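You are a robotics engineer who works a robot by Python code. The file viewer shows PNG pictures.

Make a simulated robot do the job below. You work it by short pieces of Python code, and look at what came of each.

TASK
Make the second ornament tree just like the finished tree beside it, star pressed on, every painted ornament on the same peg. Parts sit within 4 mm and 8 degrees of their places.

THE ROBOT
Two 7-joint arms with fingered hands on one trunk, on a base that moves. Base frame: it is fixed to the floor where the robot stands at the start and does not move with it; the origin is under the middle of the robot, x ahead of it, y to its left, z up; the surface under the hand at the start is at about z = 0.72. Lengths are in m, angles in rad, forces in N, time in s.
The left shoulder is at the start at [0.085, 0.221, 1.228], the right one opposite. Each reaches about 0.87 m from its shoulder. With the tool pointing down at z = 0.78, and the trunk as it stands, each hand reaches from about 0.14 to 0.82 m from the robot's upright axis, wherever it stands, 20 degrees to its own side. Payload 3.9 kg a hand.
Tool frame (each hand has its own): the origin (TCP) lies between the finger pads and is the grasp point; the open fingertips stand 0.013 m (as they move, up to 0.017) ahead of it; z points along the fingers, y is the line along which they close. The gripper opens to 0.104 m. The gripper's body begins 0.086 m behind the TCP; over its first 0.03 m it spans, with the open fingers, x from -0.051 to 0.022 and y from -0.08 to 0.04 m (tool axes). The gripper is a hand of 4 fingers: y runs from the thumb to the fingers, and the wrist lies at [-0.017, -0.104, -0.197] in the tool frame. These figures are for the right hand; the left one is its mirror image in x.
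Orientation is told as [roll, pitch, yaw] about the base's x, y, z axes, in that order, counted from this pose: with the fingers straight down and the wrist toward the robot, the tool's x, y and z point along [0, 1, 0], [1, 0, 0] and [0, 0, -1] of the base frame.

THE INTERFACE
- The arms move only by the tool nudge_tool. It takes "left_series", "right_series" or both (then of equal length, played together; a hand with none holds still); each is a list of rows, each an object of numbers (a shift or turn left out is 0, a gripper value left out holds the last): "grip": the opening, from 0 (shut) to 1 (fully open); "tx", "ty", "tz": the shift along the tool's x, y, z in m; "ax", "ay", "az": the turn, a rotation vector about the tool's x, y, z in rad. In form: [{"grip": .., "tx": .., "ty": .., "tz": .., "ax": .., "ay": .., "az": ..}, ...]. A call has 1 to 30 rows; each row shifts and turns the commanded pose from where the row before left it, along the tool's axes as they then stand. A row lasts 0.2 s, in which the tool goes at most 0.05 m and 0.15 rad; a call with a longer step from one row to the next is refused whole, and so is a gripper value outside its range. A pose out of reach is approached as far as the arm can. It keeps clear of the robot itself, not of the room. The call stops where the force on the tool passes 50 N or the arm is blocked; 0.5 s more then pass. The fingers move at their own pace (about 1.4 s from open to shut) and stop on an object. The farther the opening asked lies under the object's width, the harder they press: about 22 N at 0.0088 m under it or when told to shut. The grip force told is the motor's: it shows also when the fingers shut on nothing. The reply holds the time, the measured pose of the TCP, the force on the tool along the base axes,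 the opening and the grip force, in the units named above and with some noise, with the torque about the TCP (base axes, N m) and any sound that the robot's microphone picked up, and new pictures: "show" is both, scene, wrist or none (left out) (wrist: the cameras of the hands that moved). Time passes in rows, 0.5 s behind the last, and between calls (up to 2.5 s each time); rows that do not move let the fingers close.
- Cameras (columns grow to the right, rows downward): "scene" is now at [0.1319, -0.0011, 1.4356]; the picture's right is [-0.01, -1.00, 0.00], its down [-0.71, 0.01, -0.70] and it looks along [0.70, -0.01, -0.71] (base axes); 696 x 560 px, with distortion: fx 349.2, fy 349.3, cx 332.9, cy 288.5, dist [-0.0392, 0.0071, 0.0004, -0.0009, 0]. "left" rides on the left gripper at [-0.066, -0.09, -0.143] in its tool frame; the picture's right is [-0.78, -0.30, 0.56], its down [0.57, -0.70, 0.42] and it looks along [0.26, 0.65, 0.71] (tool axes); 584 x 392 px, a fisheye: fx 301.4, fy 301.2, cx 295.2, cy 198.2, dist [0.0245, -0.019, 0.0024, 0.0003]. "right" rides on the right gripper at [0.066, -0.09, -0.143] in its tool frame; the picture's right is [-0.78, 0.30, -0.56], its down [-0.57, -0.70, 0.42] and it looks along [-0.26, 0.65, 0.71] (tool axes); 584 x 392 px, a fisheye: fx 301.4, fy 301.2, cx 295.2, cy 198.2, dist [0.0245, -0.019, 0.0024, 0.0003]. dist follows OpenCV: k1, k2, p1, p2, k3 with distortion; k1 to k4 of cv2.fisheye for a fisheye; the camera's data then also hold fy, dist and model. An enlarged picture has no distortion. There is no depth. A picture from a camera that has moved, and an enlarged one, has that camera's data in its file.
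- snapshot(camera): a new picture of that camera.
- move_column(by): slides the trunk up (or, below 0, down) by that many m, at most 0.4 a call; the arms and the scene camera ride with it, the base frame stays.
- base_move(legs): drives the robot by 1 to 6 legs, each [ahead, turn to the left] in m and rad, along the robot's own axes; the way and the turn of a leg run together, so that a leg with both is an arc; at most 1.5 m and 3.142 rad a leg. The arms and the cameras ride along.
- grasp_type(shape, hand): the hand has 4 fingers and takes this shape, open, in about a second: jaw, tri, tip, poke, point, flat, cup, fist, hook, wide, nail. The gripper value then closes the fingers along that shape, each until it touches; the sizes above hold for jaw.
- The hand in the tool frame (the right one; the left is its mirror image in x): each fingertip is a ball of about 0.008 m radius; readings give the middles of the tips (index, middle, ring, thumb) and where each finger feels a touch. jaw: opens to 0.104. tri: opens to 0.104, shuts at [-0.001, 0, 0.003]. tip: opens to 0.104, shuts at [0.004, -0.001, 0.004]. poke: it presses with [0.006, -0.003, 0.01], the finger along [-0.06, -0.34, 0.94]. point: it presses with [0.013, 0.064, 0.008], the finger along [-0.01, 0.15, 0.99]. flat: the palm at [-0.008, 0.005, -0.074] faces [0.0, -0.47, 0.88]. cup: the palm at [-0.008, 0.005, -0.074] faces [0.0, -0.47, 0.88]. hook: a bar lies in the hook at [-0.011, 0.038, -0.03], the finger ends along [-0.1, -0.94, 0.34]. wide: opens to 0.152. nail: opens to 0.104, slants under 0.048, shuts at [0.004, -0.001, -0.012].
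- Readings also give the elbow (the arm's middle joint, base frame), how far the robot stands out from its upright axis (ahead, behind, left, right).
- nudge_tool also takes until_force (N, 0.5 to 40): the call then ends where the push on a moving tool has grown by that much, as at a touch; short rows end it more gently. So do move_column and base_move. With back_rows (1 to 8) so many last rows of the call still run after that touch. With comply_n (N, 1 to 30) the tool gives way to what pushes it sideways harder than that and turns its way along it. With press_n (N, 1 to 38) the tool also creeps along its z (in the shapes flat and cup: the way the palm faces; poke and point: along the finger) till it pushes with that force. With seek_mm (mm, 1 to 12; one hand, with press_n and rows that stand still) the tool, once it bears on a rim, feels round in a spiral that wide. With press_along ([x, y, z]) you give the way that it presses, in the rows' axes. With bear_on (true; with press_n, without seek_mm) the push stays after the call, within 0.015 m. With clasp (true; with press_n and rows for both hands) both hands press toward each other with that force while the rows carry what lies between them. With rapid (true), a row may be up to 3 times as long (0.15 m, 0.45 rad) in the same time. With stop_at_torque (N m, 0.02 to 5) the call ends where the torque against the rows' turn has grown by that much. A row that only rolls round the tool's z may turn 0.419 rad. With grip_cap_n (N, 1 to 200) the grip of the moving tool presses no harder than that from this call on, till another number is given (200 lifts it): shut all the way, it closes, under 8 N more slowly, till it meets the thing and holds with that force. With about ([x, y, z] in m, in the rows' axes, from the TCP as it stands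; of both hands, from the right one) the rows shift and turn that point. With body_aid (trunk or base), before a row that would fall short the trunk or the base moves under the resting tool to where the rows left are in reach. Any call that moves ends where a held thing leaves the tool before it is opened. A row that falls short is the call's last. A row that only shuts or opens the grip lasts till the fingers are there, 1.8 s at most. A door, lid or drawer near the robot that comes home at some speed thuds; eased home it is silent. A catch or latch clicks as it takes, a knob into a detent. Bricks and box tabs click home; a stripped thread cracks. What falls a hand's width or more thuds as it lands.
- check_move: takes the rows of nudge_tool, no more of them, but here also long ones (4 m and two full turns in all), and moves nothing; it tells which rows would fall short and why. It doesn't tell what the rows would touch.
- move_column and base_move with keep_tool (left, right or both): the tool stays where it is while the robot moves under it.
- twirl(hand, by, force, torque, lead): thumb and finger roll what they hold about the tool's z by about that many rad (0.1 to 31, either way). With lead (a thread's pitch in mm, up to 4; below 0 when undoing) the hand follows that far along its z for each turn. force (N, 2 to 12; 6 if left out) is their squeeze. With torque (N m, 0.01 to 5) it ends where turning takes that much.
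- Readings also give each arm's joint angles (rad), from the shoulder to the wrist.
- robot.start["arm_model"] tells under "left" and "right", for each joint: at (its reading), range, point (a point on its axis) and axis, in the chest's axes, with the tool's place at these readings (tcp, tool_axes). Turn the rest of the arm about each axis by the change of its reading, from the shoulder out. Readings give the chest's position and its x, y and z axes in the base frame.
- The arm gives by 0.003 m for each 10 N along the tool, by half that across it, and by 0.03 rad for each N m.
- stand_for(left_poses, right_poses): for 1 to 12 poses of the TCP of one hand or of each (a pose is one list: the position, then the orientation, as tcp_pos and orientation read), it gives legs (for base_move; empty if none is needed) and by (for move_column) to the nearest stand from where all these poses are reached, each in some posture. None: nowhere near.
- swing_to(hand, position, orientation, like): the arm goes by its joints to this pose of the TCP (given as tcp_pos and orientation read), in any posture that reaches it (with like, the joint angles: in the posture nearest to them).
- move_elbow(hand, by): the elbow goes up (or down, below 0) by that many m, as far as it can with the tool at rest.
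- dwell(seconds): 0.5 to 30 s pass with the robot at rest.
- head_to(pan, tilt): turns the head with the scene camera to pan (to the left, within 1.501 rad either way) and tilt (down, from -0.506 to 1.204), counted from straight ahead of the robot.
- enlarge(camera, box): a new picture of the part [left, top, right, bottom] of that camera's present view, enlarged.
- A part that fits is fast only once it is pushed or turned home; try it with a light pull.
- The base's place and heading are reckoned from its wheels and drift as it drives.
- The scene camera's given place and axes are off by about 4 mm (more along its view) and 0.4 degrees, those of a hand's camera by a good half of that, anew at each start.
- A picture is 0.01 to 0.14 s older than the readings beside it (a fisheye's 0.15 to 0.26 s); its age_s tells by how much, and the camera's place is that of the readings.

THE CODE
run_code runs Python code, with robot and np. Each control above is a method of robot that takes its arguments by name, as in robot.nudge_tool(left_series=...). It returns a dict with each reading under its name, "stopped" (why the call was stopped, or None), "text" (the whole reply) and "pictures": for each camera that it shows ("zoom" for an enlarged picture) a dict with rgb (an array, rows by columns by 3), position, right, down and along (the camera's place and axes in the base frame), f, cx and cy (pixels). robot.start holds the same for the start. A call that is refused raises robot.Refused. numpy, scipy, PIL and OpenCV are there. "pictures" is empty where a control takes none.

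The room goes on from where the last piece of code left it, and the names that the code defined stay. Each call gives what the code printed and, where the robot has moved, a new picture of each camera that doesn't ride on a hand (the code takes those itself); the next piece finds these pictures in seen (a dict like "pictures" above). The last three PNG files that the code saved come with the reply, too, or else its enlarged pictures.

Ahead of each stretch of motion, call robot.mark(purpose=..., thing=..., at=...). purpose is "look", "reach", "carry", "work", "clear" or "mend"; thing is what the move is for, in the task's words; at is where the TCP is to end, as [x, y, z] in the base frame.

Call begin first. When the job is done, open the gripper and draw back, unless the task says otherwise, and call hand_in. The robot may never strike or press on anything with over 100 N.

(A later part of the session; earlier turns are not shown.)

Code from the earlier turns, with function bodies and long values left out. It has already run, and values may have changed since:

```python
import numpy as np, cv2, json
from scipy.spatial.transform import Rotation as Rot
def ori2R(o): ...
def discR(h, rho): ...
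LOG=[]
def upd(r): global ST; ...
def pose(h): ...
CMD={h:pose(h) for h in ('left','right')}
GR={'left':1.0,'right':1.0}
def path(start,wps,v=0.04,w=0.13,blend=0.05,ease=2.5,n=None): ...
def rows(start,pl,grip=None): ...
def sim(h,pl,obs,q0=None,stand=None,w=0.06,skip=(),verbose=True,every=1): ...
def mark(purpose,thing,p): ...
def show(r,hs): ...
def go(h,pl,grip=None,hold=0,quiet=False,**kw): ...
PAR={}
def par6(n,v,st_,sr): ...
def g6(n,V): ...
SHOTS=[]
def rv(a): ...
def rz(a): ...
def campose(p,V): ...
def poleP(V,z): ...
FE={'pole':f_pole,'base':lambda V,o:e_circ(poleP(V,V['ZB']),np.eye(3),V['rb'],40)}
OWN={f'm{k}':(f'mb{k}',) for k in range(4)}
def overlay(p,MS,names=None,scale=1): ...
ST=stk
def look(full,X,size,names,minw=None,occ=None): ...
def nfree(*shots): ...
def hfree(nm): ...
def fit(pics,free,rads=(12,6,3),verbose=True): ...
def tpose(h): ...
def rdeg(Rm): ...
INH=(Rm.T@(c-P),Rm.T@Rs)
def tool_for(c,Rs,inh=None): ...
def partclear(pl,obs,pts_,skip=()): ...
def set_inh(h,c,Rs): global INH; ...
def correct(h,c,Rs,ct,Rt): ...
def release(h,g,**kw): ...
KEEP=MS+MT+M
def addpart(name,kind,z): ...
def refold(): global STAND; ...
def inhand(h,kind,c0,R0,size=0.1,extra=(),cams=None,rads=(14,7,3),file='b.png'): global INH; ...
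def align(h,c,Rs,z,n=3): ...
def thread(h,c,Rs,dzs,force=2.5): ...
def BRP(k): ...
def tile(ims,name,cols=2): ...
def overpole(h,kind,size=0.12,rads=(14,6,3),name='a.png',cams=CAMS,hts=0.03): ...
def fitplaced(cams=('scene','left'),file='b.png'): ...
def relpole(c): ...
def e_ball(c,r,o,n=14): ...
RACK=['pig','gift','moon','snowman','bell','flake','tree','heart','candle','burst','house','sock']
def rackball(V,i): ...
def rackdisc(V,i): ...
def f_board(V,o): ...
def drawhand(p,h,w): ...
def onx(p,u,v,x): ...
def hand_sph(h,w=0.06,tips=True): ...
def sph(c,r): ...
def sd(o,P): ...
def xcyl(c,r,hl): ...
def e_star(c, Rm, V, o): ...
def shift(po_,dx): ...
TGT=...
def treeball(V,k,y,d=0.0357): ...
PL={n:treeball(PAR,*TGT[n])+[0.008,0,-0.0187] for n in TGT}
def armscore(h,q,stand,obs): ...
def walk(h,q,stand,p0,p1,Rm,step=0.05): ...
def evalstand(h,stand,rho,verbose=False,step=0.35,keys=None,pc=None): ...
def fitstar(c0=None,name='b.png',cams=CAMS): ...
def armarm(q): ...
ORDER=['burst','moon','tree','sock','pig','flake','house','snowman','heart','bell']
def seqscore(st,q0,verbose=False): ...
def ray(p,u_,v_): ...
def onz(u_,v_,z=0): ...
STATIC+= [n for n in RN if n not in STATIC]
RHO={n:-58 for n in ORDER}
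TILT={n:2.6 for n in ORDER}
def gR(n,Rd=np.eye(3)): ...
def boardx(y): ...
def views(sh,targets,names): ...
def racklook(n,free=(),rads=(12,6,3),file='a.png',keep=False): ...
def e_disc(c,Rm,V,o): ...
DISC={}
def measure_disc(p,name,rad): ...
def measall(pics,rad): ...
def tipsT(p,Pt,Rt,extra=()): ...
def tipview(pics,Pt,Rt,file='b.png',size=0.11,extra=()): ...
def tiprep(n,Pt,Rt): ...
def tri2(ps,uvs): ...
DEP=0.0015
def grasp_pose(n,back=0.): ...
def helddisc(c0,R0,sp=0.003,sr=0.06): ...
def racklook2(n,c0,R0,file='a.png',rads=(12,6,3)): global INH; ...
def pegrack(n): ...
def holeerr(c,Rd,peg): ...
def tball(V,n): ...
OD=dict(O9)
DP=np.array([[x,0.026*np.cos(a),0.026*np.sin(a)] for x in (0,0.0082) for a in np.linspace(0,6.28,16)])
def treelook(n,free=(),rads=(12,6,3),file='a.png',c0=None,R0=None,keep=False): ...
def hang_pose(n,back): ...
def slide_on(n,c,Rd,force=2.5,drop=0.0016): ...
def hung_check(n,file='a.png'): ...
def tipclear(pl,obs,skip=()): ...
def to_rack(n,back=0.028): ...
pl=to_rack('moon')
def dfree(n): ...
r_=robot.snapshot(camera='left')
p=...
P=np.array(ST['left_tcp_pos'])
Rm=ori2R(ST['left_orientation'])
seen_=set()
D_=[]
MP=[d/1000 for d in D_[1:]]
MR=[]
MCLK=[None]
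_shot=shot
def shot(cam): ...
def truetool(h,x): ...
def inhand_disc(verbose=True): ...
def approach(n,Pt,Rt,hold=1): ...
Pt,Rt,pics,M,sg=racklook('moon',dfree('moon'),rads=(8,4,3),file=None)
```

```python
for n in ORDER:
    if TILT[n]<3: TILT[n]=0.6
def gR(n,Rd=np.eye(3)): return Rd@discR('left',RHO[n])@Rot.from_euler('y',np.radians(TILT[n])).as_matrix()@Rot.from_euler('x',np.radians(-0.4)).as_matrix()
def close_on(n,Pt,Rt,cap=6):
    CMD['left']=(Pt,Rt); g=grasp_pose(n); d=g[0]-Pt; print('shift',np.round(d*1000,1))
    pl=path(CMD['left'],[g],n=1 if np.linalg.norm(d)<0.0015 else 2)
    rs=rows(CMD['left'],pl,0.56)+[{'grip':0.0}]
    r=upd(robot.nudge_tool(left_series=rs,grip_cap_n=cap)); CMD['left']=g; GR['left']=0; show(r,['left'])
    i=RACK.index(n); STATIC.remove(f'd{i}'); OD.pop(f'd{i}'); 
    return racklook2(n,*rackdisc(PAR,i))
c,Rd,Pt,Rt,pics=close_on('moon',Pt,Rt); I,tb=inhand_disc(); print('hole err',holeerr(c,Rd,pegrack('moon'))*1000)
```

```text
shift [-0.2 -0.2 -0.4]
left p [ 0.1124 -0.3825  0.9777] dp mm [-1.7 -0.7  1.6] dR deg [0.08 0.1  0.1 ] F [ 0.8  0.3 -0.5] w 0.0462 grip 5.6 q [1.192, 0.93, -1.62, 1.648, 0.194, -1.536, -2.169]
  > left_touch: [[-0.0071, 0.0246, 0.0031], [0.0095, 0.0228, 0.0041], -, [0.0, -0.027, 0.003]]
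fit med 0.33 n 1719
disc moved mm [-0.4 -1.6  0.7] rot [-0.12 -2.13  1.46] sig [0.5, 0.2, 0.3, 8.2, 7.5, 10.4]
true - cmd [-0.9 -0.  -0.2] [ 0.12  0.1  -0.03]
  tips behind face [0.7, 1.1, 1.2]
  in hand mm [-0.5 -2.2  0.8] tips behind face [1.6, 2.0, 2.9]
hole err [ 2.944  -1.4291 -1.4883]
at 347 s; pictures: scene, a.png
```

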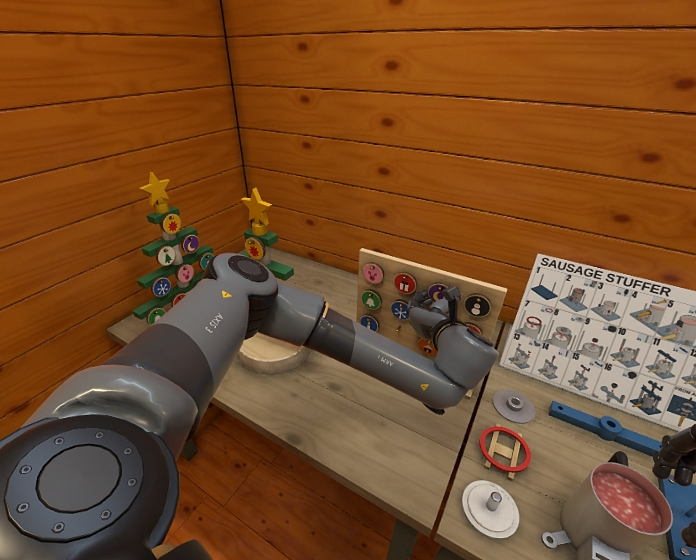

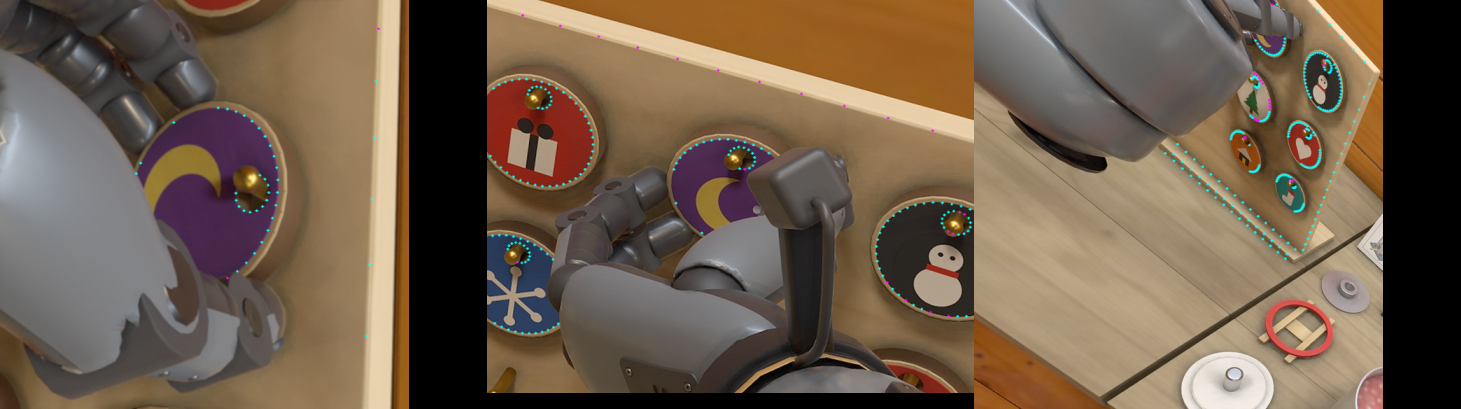

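```python
def grasp_pose(n,back=0.):
    c,Rd=rackdisc(PAR,RACK.index(n)); Rm=gR(n,rz(PAR['ka'])); bx=boardx(c[1])
    return np.array([bx-0.0116-DEP-back,c[1],c[2]])+Rm[:,1]*0.0007,Rm
def pull_off(n,c,Rd,Pt,Rt):
    CMD['left']=(Pt,Rt); e=holeerr(c,Rd,pegrack(n)); d=np.array([0,-e[1],-e[2]]); mark('carry',n+' ornament',PL[n])
    pl=[(Pt+d*f+[-x,0,0],Rt,1) for f,x in ((0.45,0.0005),(0.9,0.0015),(1,0.003),(1,0.0055),(1,0.009),(1,0.013),(1,0.0175),(1,0.0225))]
    r=go('left',pl,until_force=2.5)
    if not r.get('stopped'): OD.pop(f'k{RACK.index(n)}',None)
    return r
r=pull_off('moon',c,Rd,Pt,Rt); I,tb=inhand_disc(); INH=I
tile([look(shot('left'),tpose('left')[0],0.1,[])['rgb']],'a.png',1)
def to_tree(n,back=0.026):
    S0=CMD['left']; tp=tool_for(*hang_pose(n,back))
    wps=[(S0[0]+[-0.05,0.004,0.002],S0[1],0.04),(np.array([-0.066,min(-0.2,S0[0][1]*0.7),0.65*S0[0][2]+0.35*tp[0][2]]),S0[1],0.12),(tp[0]+[-0.036,-0.02,0],tp[1],0.035),tp]
    return path(S0,wps,v=0.036,ease=3.5)
def checkpath(pl,held):
    q=sim('left',pl,{k:v for k,v in OD.items()},w=0.05 if held else 0.064)
    print('  tips',[tipclear([x],OD)[0] for x in pl]); 
    if held: print('  disc',[partclear([x],OD,DP)[0] for x in pl])
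    t=robot.check_move(left_series=rows(CMD['left'],pl))['text'].split('\n')[0]; print('  ',t); return 'every row is in reach' in t
GAP=0.0052
pl=to_tree('moon'); checkpath(pl,True)
```

```text
left p [ 0.0906 -0.3798  0.9775] dp mm [-0.1  0.6  0.2] dR deg [-0.04 -0.    0.14] F [ 0.6 -0.2 -1. ] w 0.045 grip 5.9 q [1.176, 0.972, -1.618, 1.744, 0.18, -1.587, -2.154]
  > left_touch: [[-0.0073, 0.0236, 0.0034], [0.0091, 0.0236, 0.0043], -, [-0.0003, -0.0271, 0.0029]]
  in hand mm [-0.6 -2.2 -0. ] tips behind face [4.1, 3.2, 3.9]
rows 16 worst (0.021, 'b1', 36, 15) limit margin 0.19 err 0.0000 self 0.198 q [ 0.87  1.94 -1.8   1.99 -0.35 -0.93 -1.76]
  tips [0.0246, 0.0364, 0.0574, 0.0773, 0.0995, 0.1235, 0.1305, 0.102, 0.0758, 0.0527, 0.0405, 0.0374, 0.0374, 0.0213, 0.008, 0.0036]
  disc [0.0325, 0.0399, 0.0584, 0.0817, 0.1025, 0.126, 0.1439, 0.116, 0.0881, 0.0639, 0.0489, 0.0403, 0.0396, 0.0255, 0.0123, 0.0079]
   every row is in reach
at 349 s; pictures: scene, a.png
```

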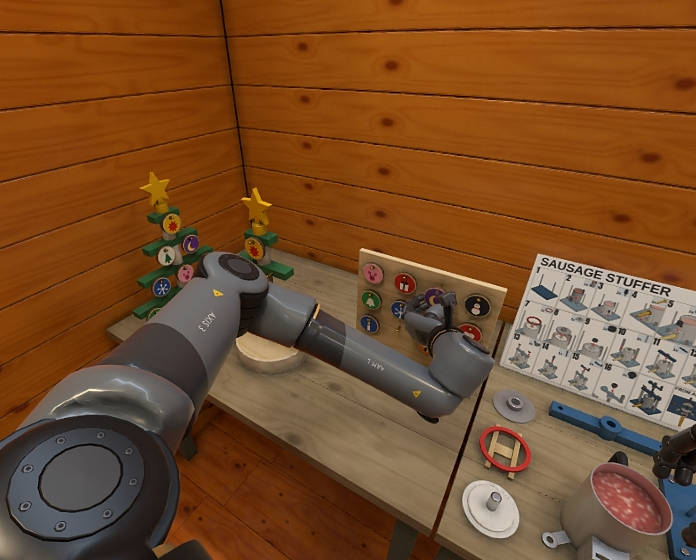

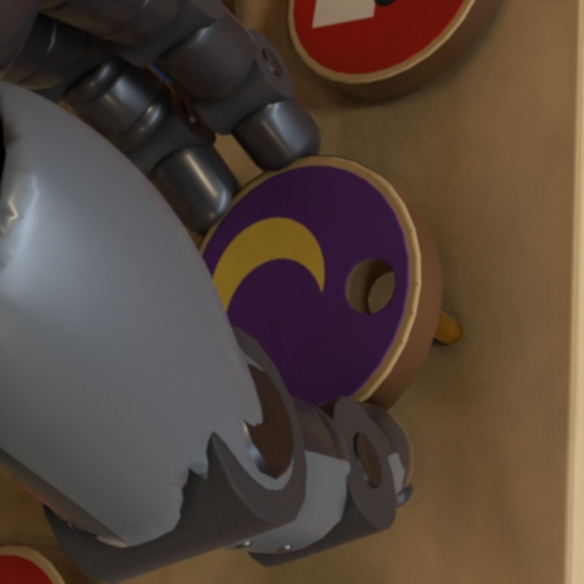

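```python
r=go('left',pl,hold=1)
c,Rd,pics,M,sg=treelook('moon'); I,tb=inhand_disc()
```

```text
left p [-0.0478 -0.0339  0.9641] dp mm [ 0.2 -0.1 -0.4] dR deg [-0.28 -0.31 -0.04] F [ 0.2  0.5 -0.5] w 0.0447 grip 5.6 q [0.791, 1.934, -1.716, 1.991, -0.349, -0.927, -1.745]
  > left_touch: [[-0.0073, 0.0242, 0.0036], [0.0098, 0.0227, 0.0043], -, [0.0007, -0.027, 0.003]]
fit med 0.37 n 3013
hole - ball mm [-14.4   0.5  -2. ] depth to go 24.2 rot [-0.13  0.12  0.32] sig [0.2, 0.2, 0.2, 6.7, 5.1, 5.6]
  nudges [[-0.3, -0.9, 1.2, 1.2, -1.0, -0.7], [1.0, -0.1, -0.9, -0.9, -1.0, 0.2]] tips behind face [3.5, 2.7, 3.0]
  in hand mm [-0.7 -2.6 -0.4] tips behind face [4.3, 3.5, 4.4]
at 353 s; pictures: scene, a.png
```

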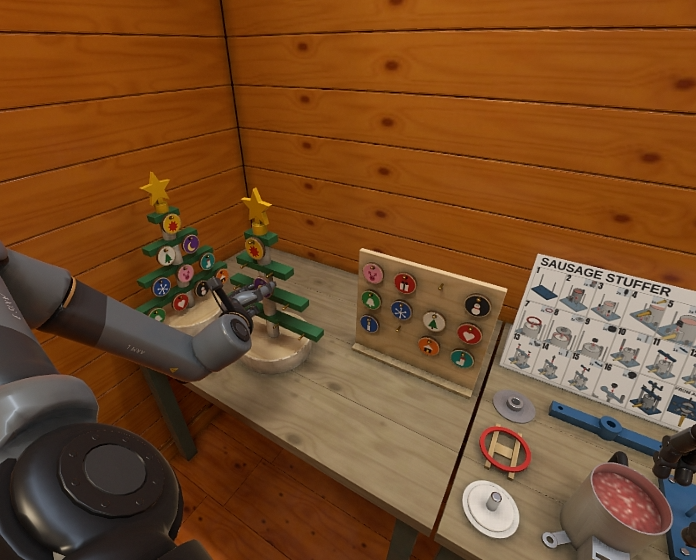

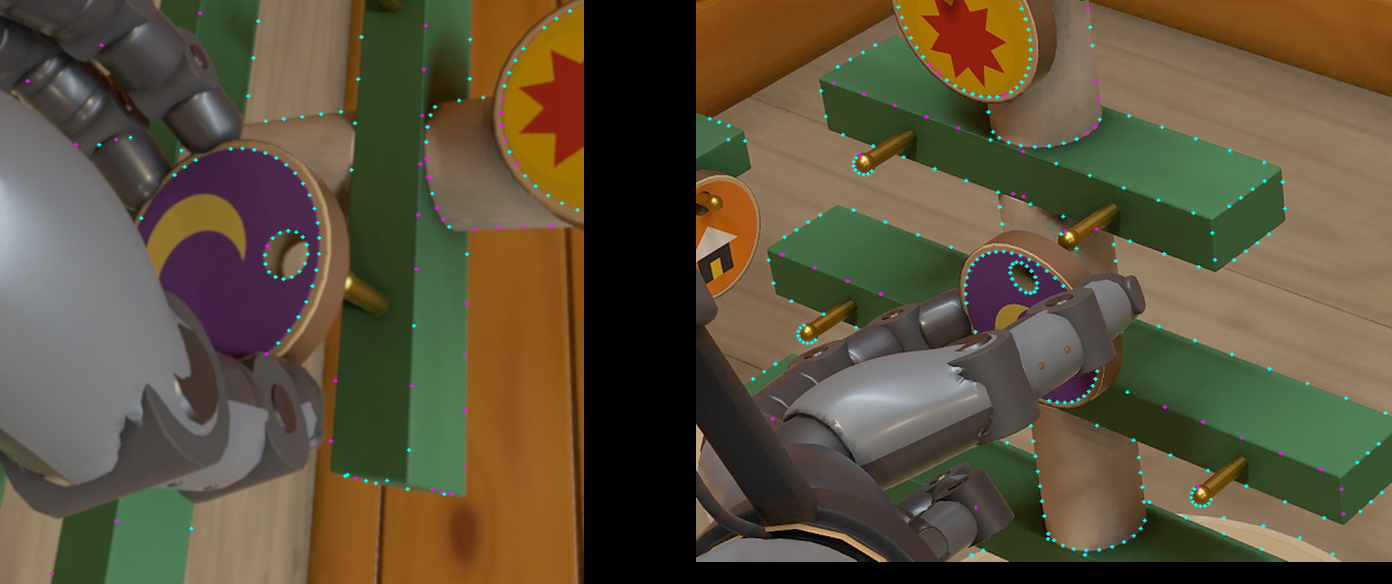

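```python
r=slide_on('moon',c,Rd)
c,Rd,pics,M,sg=treelook('moon',rads=(10,5,3))
```

```text
left p [-0.0233 -0.035   0.9632] dp mm [ 0.5 -0.6 -1.8] dR deg [-0.3  -0.18  0.28] F [-0.4 -0.4  0. ] w 0.0447 grip 6.0 q [0.808, 1.876, -1.688, 1.929, -0.297, -0.909, -1.791]
  > left_touch: [[-0.0066, 0.0241, 0.0041], [0.0102, 0.0234, 0.0042], -, [0.0, -0.0273, 0.0033]]
fit med 0.37 n 2917
hole - ball mm [10.   0.7 -1.5] depth to go -0.2 rot [-0.22  0.08  0.22] sig [0.2, 0.2, 0.2, 7.4, 5.6, 6.4]
  nudges [[1.1, 0.4, 0.6, 0.5, 0.3, 0.1], [0.8, -0.1, -0.8, -1.0, -0.8, 0.1]] tips behind face [3.3, 2.6, 2.9]
at 355 s; pictures: scene, a.png
```

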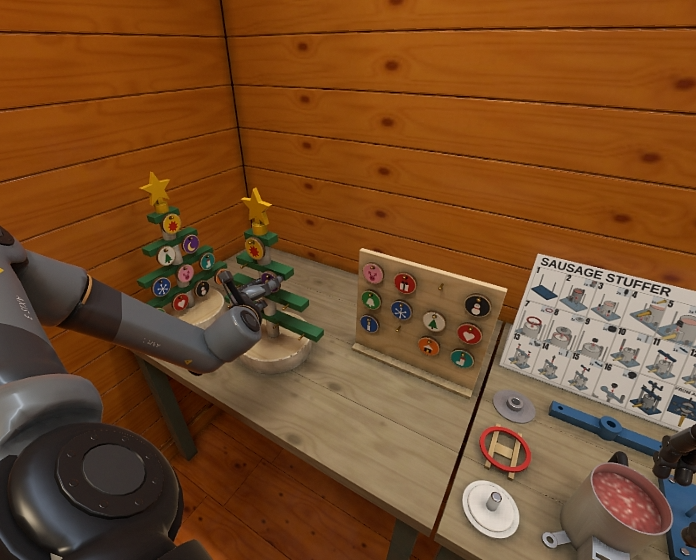

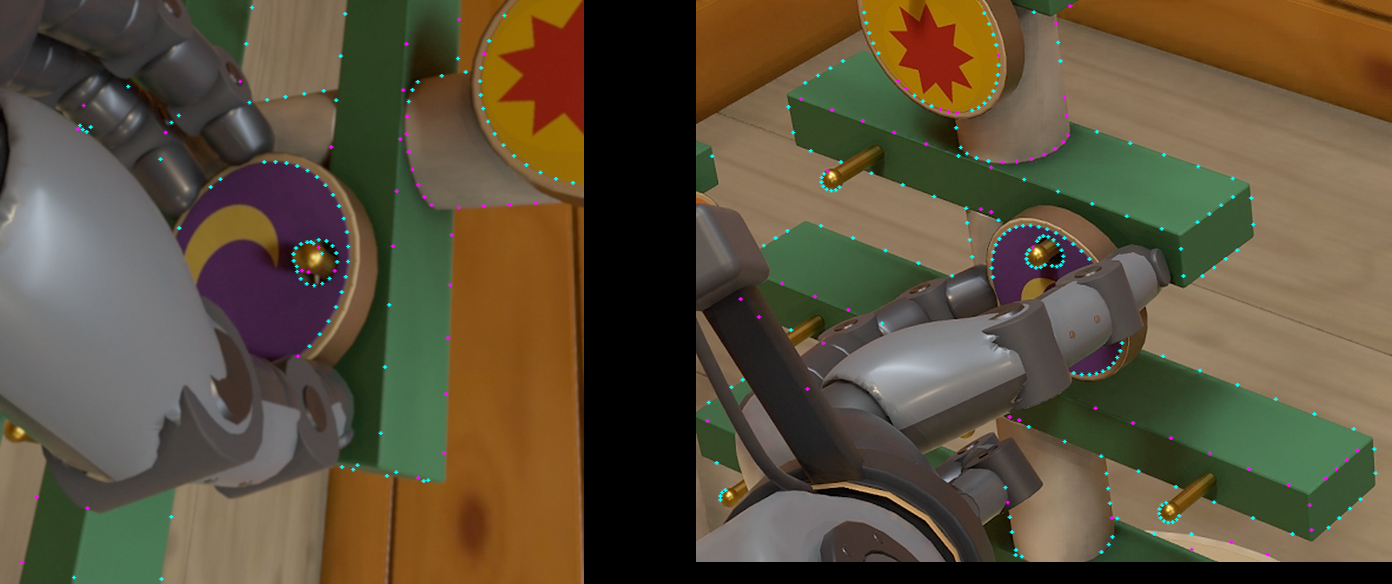

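```python
def let_go(n):
    mark('clear',n+' ornament',CMD['left'][0]-[0.04,0,0]); release('left',0.585); hung_check(n)
let_go('moon')
# finished tree's ornaments
MRm=rz(PAR['ma']); print(np.degrees(PAR['ma']))
ZM={k:FE[f'm{k}'](PAR,np.array([-0.5,0,1.5]))[0][:,2].min()+PAR['tb']/2 for k in range(4)}; print(ZM)
def mball(V,n):
    k,y=TGT[n]; return np.array([V['mx'],V['my'],ZM[k]])+rz(V['ma'])@[-V['pd'],y,0]
MN=[]
for n in TGT:
    nm='mo_'+n; par6(nm,np.zeros(6),0.002,0.02); MN.append(nm)
    DISC[nm]=(lambda n,nm:(lambda V:(mball(V,n)+rz(V['ma'])@(np.array([0.0076,0,-0.019])+g6(nm,V)[:3]),rz(V['ma'])@rv(g6(nm,V)[3:]))))(n,nm); FE[nm]=(lambda nm:(lambda V,o:e_disc(*DISC[nm](V),V,o)))(nm); OWN[nm]=tuple(f'mo{k}' for k in range(4))
sh=[shot(c_) for c_ in ('left','scene')]
pics=views(sh,[((-0.025,0.27,0.98),0.2,'ls'),((-0.09,0.27,0.87),0.2,'ls'),((0.04,0.27,0.87),0.2,'ls'),(poleP(PAR,0.93),0.48,'s'),(tball(PAR,'moon'),0.2,'l')],STATIC+MN)
M,sg=fit(pics,nfree(*sh)+[k for nm in MN for k in hfree(nm)],(8,5,3))
for n,nm in zip(TGT,MN): d=g6(nm,PAR); print(n,'gap %.1f side %.1f below %.1f'%((PAR['pd']-0.016-0.0076-d[0]-PAR['td'])*1000,d[1]*1000,(0.019-d[2])*1000),np.round(np.degrees(d[3:]),1),'sig %.1f'%(sg[nm+'0']*1000))
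tile([overlay(p,M) for p in pics[:8] if p['f']>700][:6],'b.png',3)
```

```text
left p [-0.0233 -0.035   0.9632] dp mm [ 0.5 -0.6 -1.8] dR deg [-0.3  -0.18  0.28] F [ 0.1 -0.1 -0.3] w 0.0601 grip 0.0 q [0.808, 1.876, -1.688, 1.929, -0.297, -0.909, -1.791]
  > left_mean force: [-0.09, -0.06, -0.26]
  > right_mean force: [0.19, 0.05, -0.27]
fit med 0.37 n 2892
hole - ball mm [11.7  0.1 -2.5] depth to go -2.0 rot [ 2.99 -0.36 -0.62] sig [0.2, 0.2, 0.2, 7.2, 4.9, 5.6]
  nudges [[1.1, 0.5, 0.5, 0.3, -0.0, 0.5], [0.8, -0.1, -1.0, -0.9, -0.7, 0.3]] tips behind face [-0.2, -0.1, 1.8]
  HUNG moon gap to branch 3.2  side 1.0  below peg 19.1 rot [ 2.99 -0.37 -0.59]
89.71568766545539
{0: np.float64(0.8337089761527338), 1: np.float64(0.9080350435667703), 2: np.float64(0.9823611109808068), 3: np.float64(1.0566871783948433)}
fit med 0.34 n 3701
burst gap 3.6 side -0.2 below 18.9 [ 0.3 -0.1  0.1] sig 1.4
tree gap 4.2 side 0.2 below 18.2 [ 0.2  0.2 -0.1] sig 1.3
moon gap 4.0 side 0.1 below 18.5 [ 0.6  0.3 -0. ] sig 0.3
flake gap 4.9 side 0.6 below 18.1 [ 0.3  0.4 -0.1] sig 0.6
pig gap 4.2 side 0.2 below 18.2 [ 0.7 -0.1 -0. ] sig 0.4
sock gap 2.9 side -0.6 below 19.2 [ 0.6 -0.   0.2] sig 0.6
bell gap 3.5 side 0.4 below 19.2 [-0.  0. -0.] sig 1.6
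heart gap 4.1 side 0.3 below 18.7 [ 0.3  0.  -0.1] sig 0.4
snowman gap 3.1 side -0.3 below 19.3 [-0.3 -0.   0.2] sig 0.7
house gap 2.0 side -1.3 below 19.9 [ 0.4 -0.2  0.4] sig 1.0
at 357 s; pictures: scene, a.png, b.png
```

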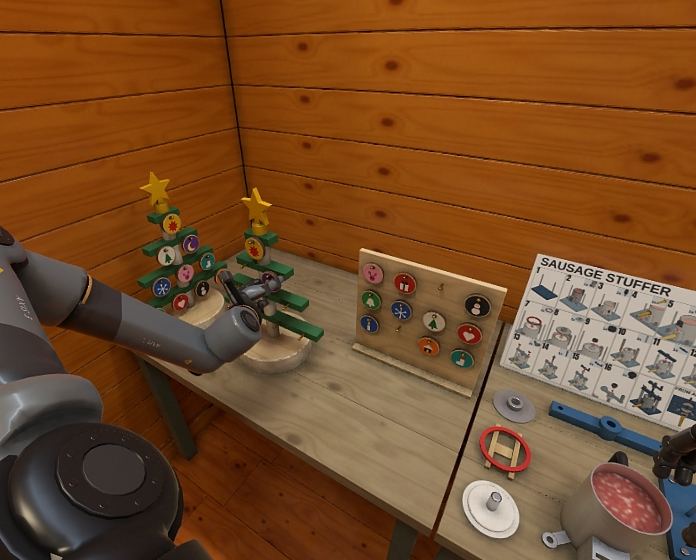

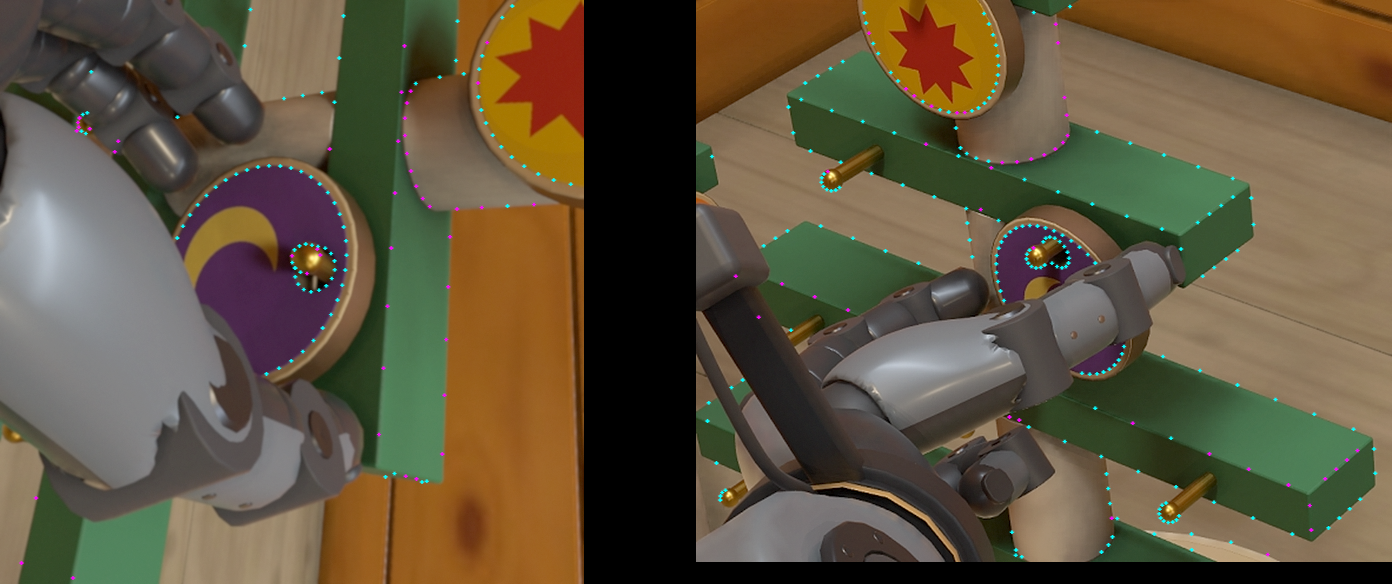

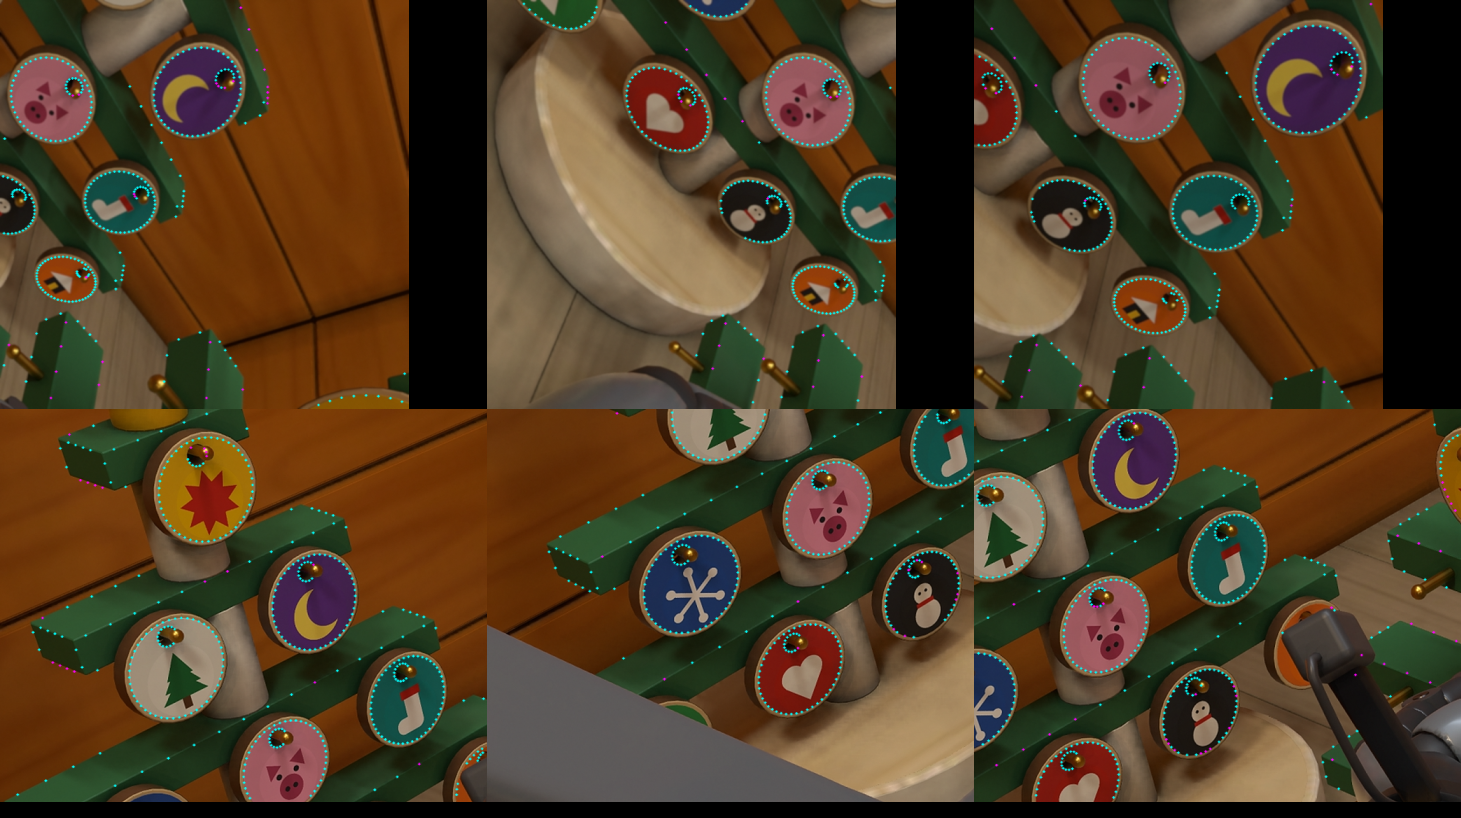

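```python
def goto_rack(n):
    pl=to_rack(n); q=sim('left',pl[3:],OD,w=0.062); tc=[tipclear([x],OD)[0] for x in pl]; print('  tips',tc)
    t=robot.check_move(left_series=rows(CMD['left'],pl))['text'].split('\n')[0]
    assert 'every row is in reach' in t,t
    assert min(tc[3:-1])>0.012
    mark('reach',n+' ornament',grasp_pose(n)[0]); r=go('left',pl,hold=1); assert not r.get('stopped')
    Pt,Rt,pics,M,sg=racklook(n,dfree(n),rads=(12,6,3)); tiprep(n,Pt,Rt); return Pt,Rt
def go_in(n,Pt,Rt):
    assert np.linalg.norm(Pt-CMD['left'][0])<0.008
    r=approach(n,Pt,Rt)
    Pt,Rt,pics,M,sg=racklook(n,dfree(n),rads=(8,4,3),file=None); tiprep(n,Pt,Rt); tipview(pics,Pt,Rt); return Pt,Rt
DEP=0.0019
Pt,Rt=goto_rack('tree'); Pt,Rt=go_in('tree',Pt,Rt)
```

```text
rows 14 worst (0.027, 'k10', 36, 13) limit margin 0.29 err 0.0000 self 0.199 q [ 1.02  0.86 -1.6   1.58  0.05 -1.54 -2.09]
  tips [-0.0125, -0.0008, 0.0231, 0.0378, 0.0337, 0.0301, 0.0342, 0.055, 0.0738, 0.0941, 0.1161, 0.1002, 0.075, 0.0525, 0.0358, 0.0242, 0.0197]
left p [ 0.086  -0.3833  0.9005] dp mm [ 0.3 -2.4 -0. ] dR deg [-0.26 -0.15  0.14] F [-0.2  0.1  0.3] w 0.0603 grip 0.1 q [1.052, 0.85, -1.649, 1.576, 0.073, -1.534, -2.059]
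fit med 0.32 n 2618
   [('left', [0.9, -1.1, 0.6, 1.0, 0.3, 1.0]), ('scene', [0.7, -0.1, -0.7, -1.0, -0.5, -0.0]), ('right', [1.1, -0.3, -0.2, 0.4, 1.0, 1.1])]
true - cmd [ 0.6 -0.8  0.4] [-0.15  0.02  0.14] true - read [0.3 1.6 0.4]
   index behind face -25.6  radial gap 5.7  to board 37.4
   middle behind face -25.3  radial gap 5.4  to board 37.3
   thumb behind face -25.9  radial gap 5.9  to board 37.4
left p [ 0.1143 -0.3813  0.9018] dp mm [ 0.6 -0.5  1.3] dR deg [-0.26 -0.05 -0.03] F [-0.6 -0.1  0.4] w 0.0603 grip 0.1 q [1.07, 0.81, -1.644, 1.463, 0.093, -1.463, -2.08]
fit med 0.31 n 2414
   [('left', [0.4, -0.9, 2.2, 1.3, 0.6, 0.9]), ('scene', [0.7, -0.2, -0.7, -1.0, -0.5, -0.0]), ('right', [1.2, -0.1, -0.1, 0.4, 0.8, 1.3])]
true - cmd [ 0.8  0.7 -0.1] [-0.17 -0.05  0.  ] true - read [ 0.3  1.2 -1.4]
   index behind face 2.6  radial gap 7.2  to board 9.1
   middle behind face 2.8  radial gap 6.7  to board 8.9
   thumb behind face 2.2  radial gap 4.5  to board 9.3
at 362 s; pictures: scene, a.png, b.png
```

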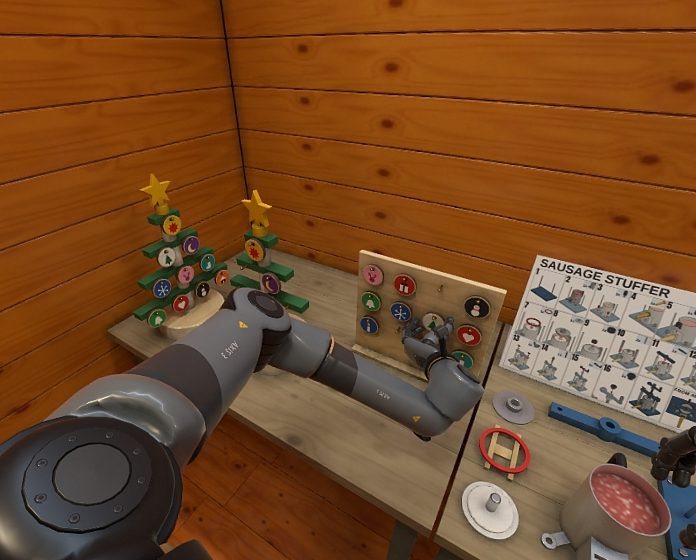

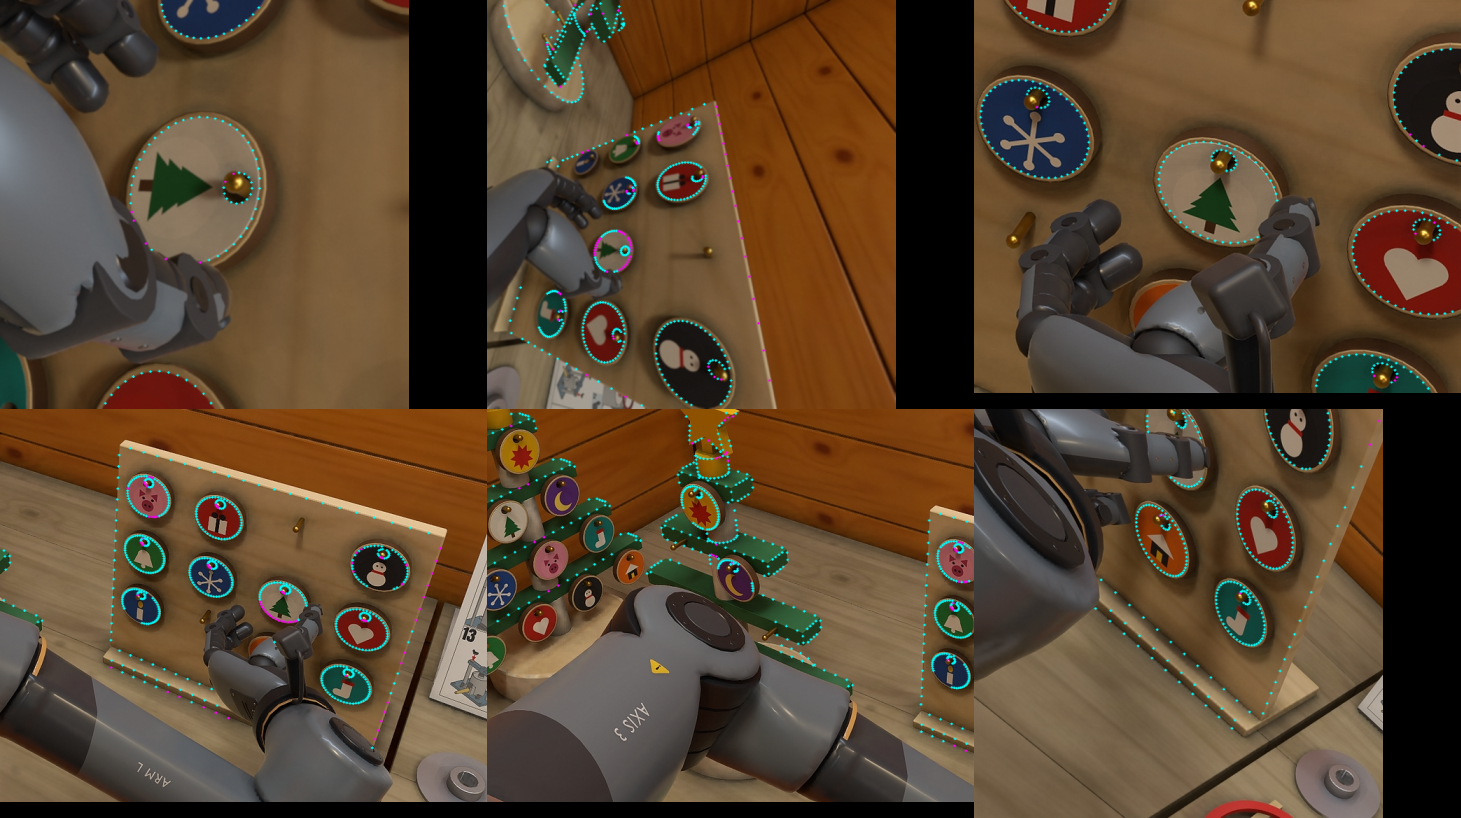

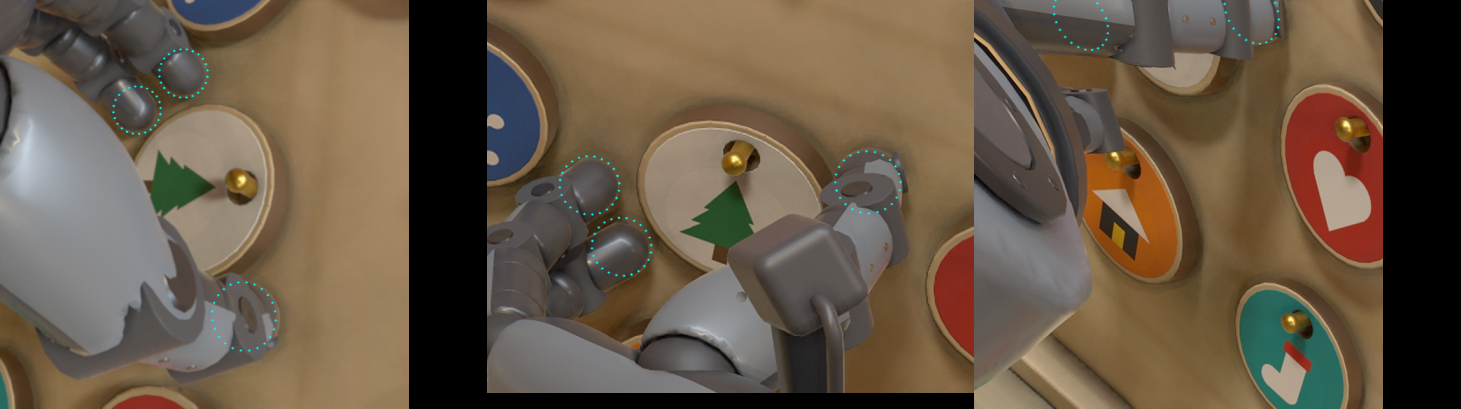

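```python
def close_on(n,Pt,Rt,cap=6):
    CMD['left']=(Pt,Rt); g=grasp_pose(n); d=g[0]-Pt; print('off by',np.round(d*1000,1)); rs=[]
    if d[0]>0.0005 or np.hypot(d[1],d[2])>0.0016:
        g=(g[0]+[max(0,-d[0]),0,0],Rt); rs=rows(CMD['left'],path(CMD['left'],[g],n=1 if np.linalg.norm(d)<0.002 else 2),0.56); CMD['left']=g
    r=upd(robot.nudge_tool(left_series=rs+[{'grip':0.0}],grip_cap_n=cap)); GR['left']=0; show(r,['left'])
    if ST['left_finger_force']<3: r=upd(robot.dwell(seconds=0.5)); show(r,['left'])
    i=RACK.index(n); STATIC.remove(f'd{i}'); OD.pop(f'd{i}')
    return racklook2(n,*rackdisc(PAR,i))
def take(n,Pt,Rt):
    global INH
    c,Rd,Pt,Rt,pics=close_on(n,Pt,Rt); e=holeerr(c,Rd,pegrack(n)); print('hole err',np.round(e*1000,1))
    tch=[t for t in ST['left_touch']]; 
    assert ST['left_finger_force']>4 and 0.042<ST['left_width']<0.05 and np.abs(rdeg(Rd)).max()<6 and np.hypot(e[1],e[2])<0.0032
    I0=INH; r=pull_off(n,c,Rd,Pt,Rt); I,tb=inhand_disc(); INH=I0
    tile([look(shot('left'),tpose('left')[0],0.1,[])['rgb']],'b.png',1); return r,tb
print(ST['left_touch'])
r,tb=take('tree',Pt,Rt)
pl=to_tree('tree'); checkpath(pl,True)
```

```text
[[-0.0066, 0.0241, 0.0041], [0.0102, 0.0234, 0.0042], None, [0.0, -0.0273, 0.0033]]
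off by [-0.8 -0.7  0.1]
left p [ 0.1142 -0.3813  0.9016] dp mm [-0.4 -1.2  1.2] dR deg [-0.1  -0.   -0.04] F [-0.8 -0.2  0. ] w 0.0459 grip 5.8 q [1.07, 0.81, -1.644, 1.463, 0.093, -1.463, -2.08]
  > left_mean force: [-0.15, -0.02, -0.02]
  > left_touch: [[-0.0089, 0.0248, 0.0042], [0.0083, 0.024, 0.0039], -, [0.0, -0.0254, 0.0029]]
  > right_mean force: [-0.04, 0.12, -0.03]
fit med 0.31 n 2530
disc moved mm [0.6 0.8 0.2] rot [4.6  0.37 0.5 ] sig [0.3, 0.1, 0.2, 7.0, 5.3, 7.1]
true - cmd [-0.3  0.1 -0.2] [-0.01  0.04 -0.04]
  tips behind face [2.4, 1.8, 1.2]
hole err [ 4.7 -0.5 -2.2]
left p [ 0.0916 -0.3804  0.9033] dp mm [-0.  -0.9  0.9] dR deg [-0.08 -0.05  0.  ] F [ 0.3 -0.1 -0.2] w 0.0458 grip 6.1 q [1.052, 0.852, -1.642, 1.564, 0.075, -1.52, -2.066]
  > left_touch: [[-0.0087, 0.0241, 0.0034], [0.0092, 0.0246, 0.0042], -, [-0.0006, -0.0257, 0.0034]]
  in hand mm [-1.2 -1.8 -0.9] tips behind face [4.3, 3.9, 4.6]
rows 19 worst (0.021, 'b1', 36, 18) limit margin 0.29 err 0.0000 self 0.200 q [ 0.79  1.98 -1.77  1.75 -0.58 -0.64 -1.4 ]
  tips [0.0233, 0.0349, 0.0554, 0.0736, 0.0938, 0.1181, 0.1117, 0.0915, 0.0714, 0.0466, 0.0328, 0.032, 0.0346, 0.037, 0.039, 0.0372, 0.0226, 0.0101, 0.0059]
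  disc [0.03, 0.037, 0.0549, 0.0764, 0.0958, 0.1196, 0.1257, 0.1041, 0.0844, 0.0574, 0.0385, 0.0345, 0.0364, 0.0385, 0.0407, 0.0387, 0.0241, 0.0116, 0.0074]
   every row is in reach
at 365 s; pictures: scene, a.png, b.png
```

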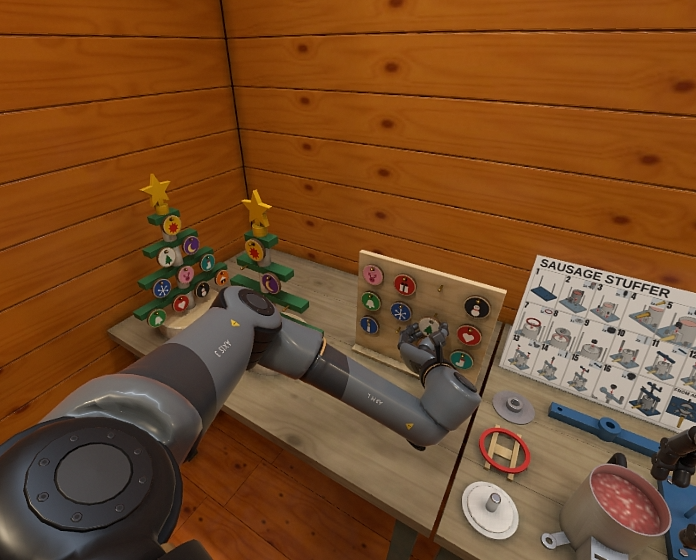

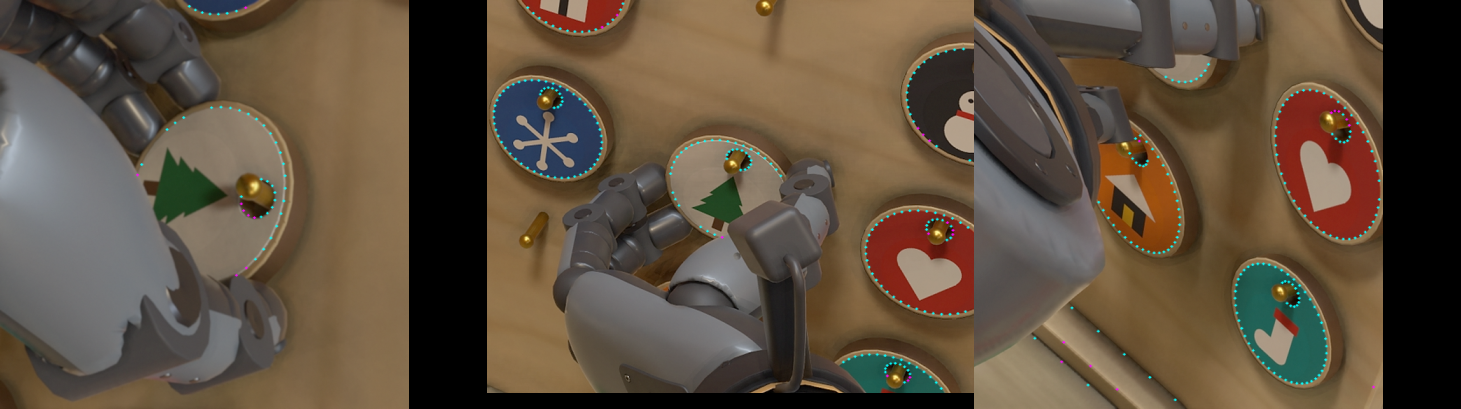

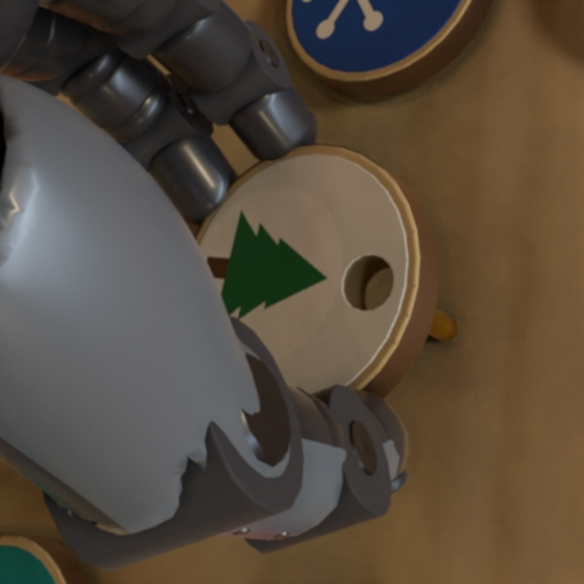

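```python
def hang(n,pl):
    r=go('left',pl,hold=1); assert not r.get('stopped') and ST['left_finger_force']>4 and ST['left_width']>0.042
    c,Rd,pics,M,sg=treelook(n,file='b.png'); Rb=hang_pose(n,0)[1]; e=Rb.T@(c+Rd[:,2]*PAR['oh']+Rd[:,0]*0.004-tball(PAR,n))
    assert np.hypot(e[1],e[2])<0.007 and -0.022<e[0]<-0.009
    if np.hypot(e[1],e[2])>0.0026 or (e[0]>-0.0125 and np.hypot(e[1],e[2])>0.0013):
        tg=correct('left',c,Rd,*hang_pose(n,0.0215)); go('left',path(CMD['left'],[tg],n=3)); set_inh('left',*hang_pose(n,0.0215))
        c,Rd,pics,M,sg=treelook(n,rads=(10,5,3),file='b.png')
    r=slide_on(n,c,Rd)
    c,Rd,pics,M,sg=treelook(n,rads=(10,5,3)); return r,c,Rd
r,c,Rd=hang('tree',pl)
```

```text
left p [-0.0486  0.0416  0.9653] dp mm [ 0.9 -1.3  0.1] dR deg [ 0.16  0.   -0.16] F [0.4 0.8 0. ] w 0.0451 grip 5.9 q [0.7, 1.977, -1.676, 1.758, -0.569, -0.641, -1.405]
  > left_touch: [[-0.0091, 0.0255, 0.0037], [0.009, 0.0242, 0.004], -, [0.0, -0.0255, 0.0032]]
fit med 0.37 n 3167
hole - ball mm [-17.2  -0.7   1.5] depth to go 27.2 rot [ 0.8   1.   -1.13] sig [0.2, 0.1, 0.1, 7.2, 3.9, 5.0]
  nudges [[0.6, -0.3, -0.4, -0.1, 0.2, -0.7], [0.9, -0.2, -1.2, -0.9, -0.8, 0.3]] tips behind face [2.5, 2.5, 1.4]
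left p [-0.0214  0.0401  0.9639] dp mm [ 0.9 -2.8  1.9] dR deg [ 0.2  -0.04  0.02] F [0.4 0.4 0.2] w 0.044 grip 6.2 q [0.719, 1.899, -1.648, 1.695, -0.483, -0.644, -1.464]
  > left_touch: [[-0.0088, 0.0253, 0.0041], [0.0091, 0.024, 0.0044], -, [-0.0007, -0.0259, 0.0031]]
fit med 0.36 n 3094
hole - ball mm [10.  -0.3 -0.9] depth to go -0.6 rot [-1.39 -1.47  1.36] sig [0.2, 0.1, 0.1, 8.0, 4.6, 5.5]
  nudges [[0.8, -1.1, 0.0, 1.0, -0.0, -0.8], [1.0, -0.3, -1.0, -1.1, -0.9, 0.3]] tips behind face [2.3, 3.4, 0.3]
at 372 s; pictures: scene, b.png, a.png
```

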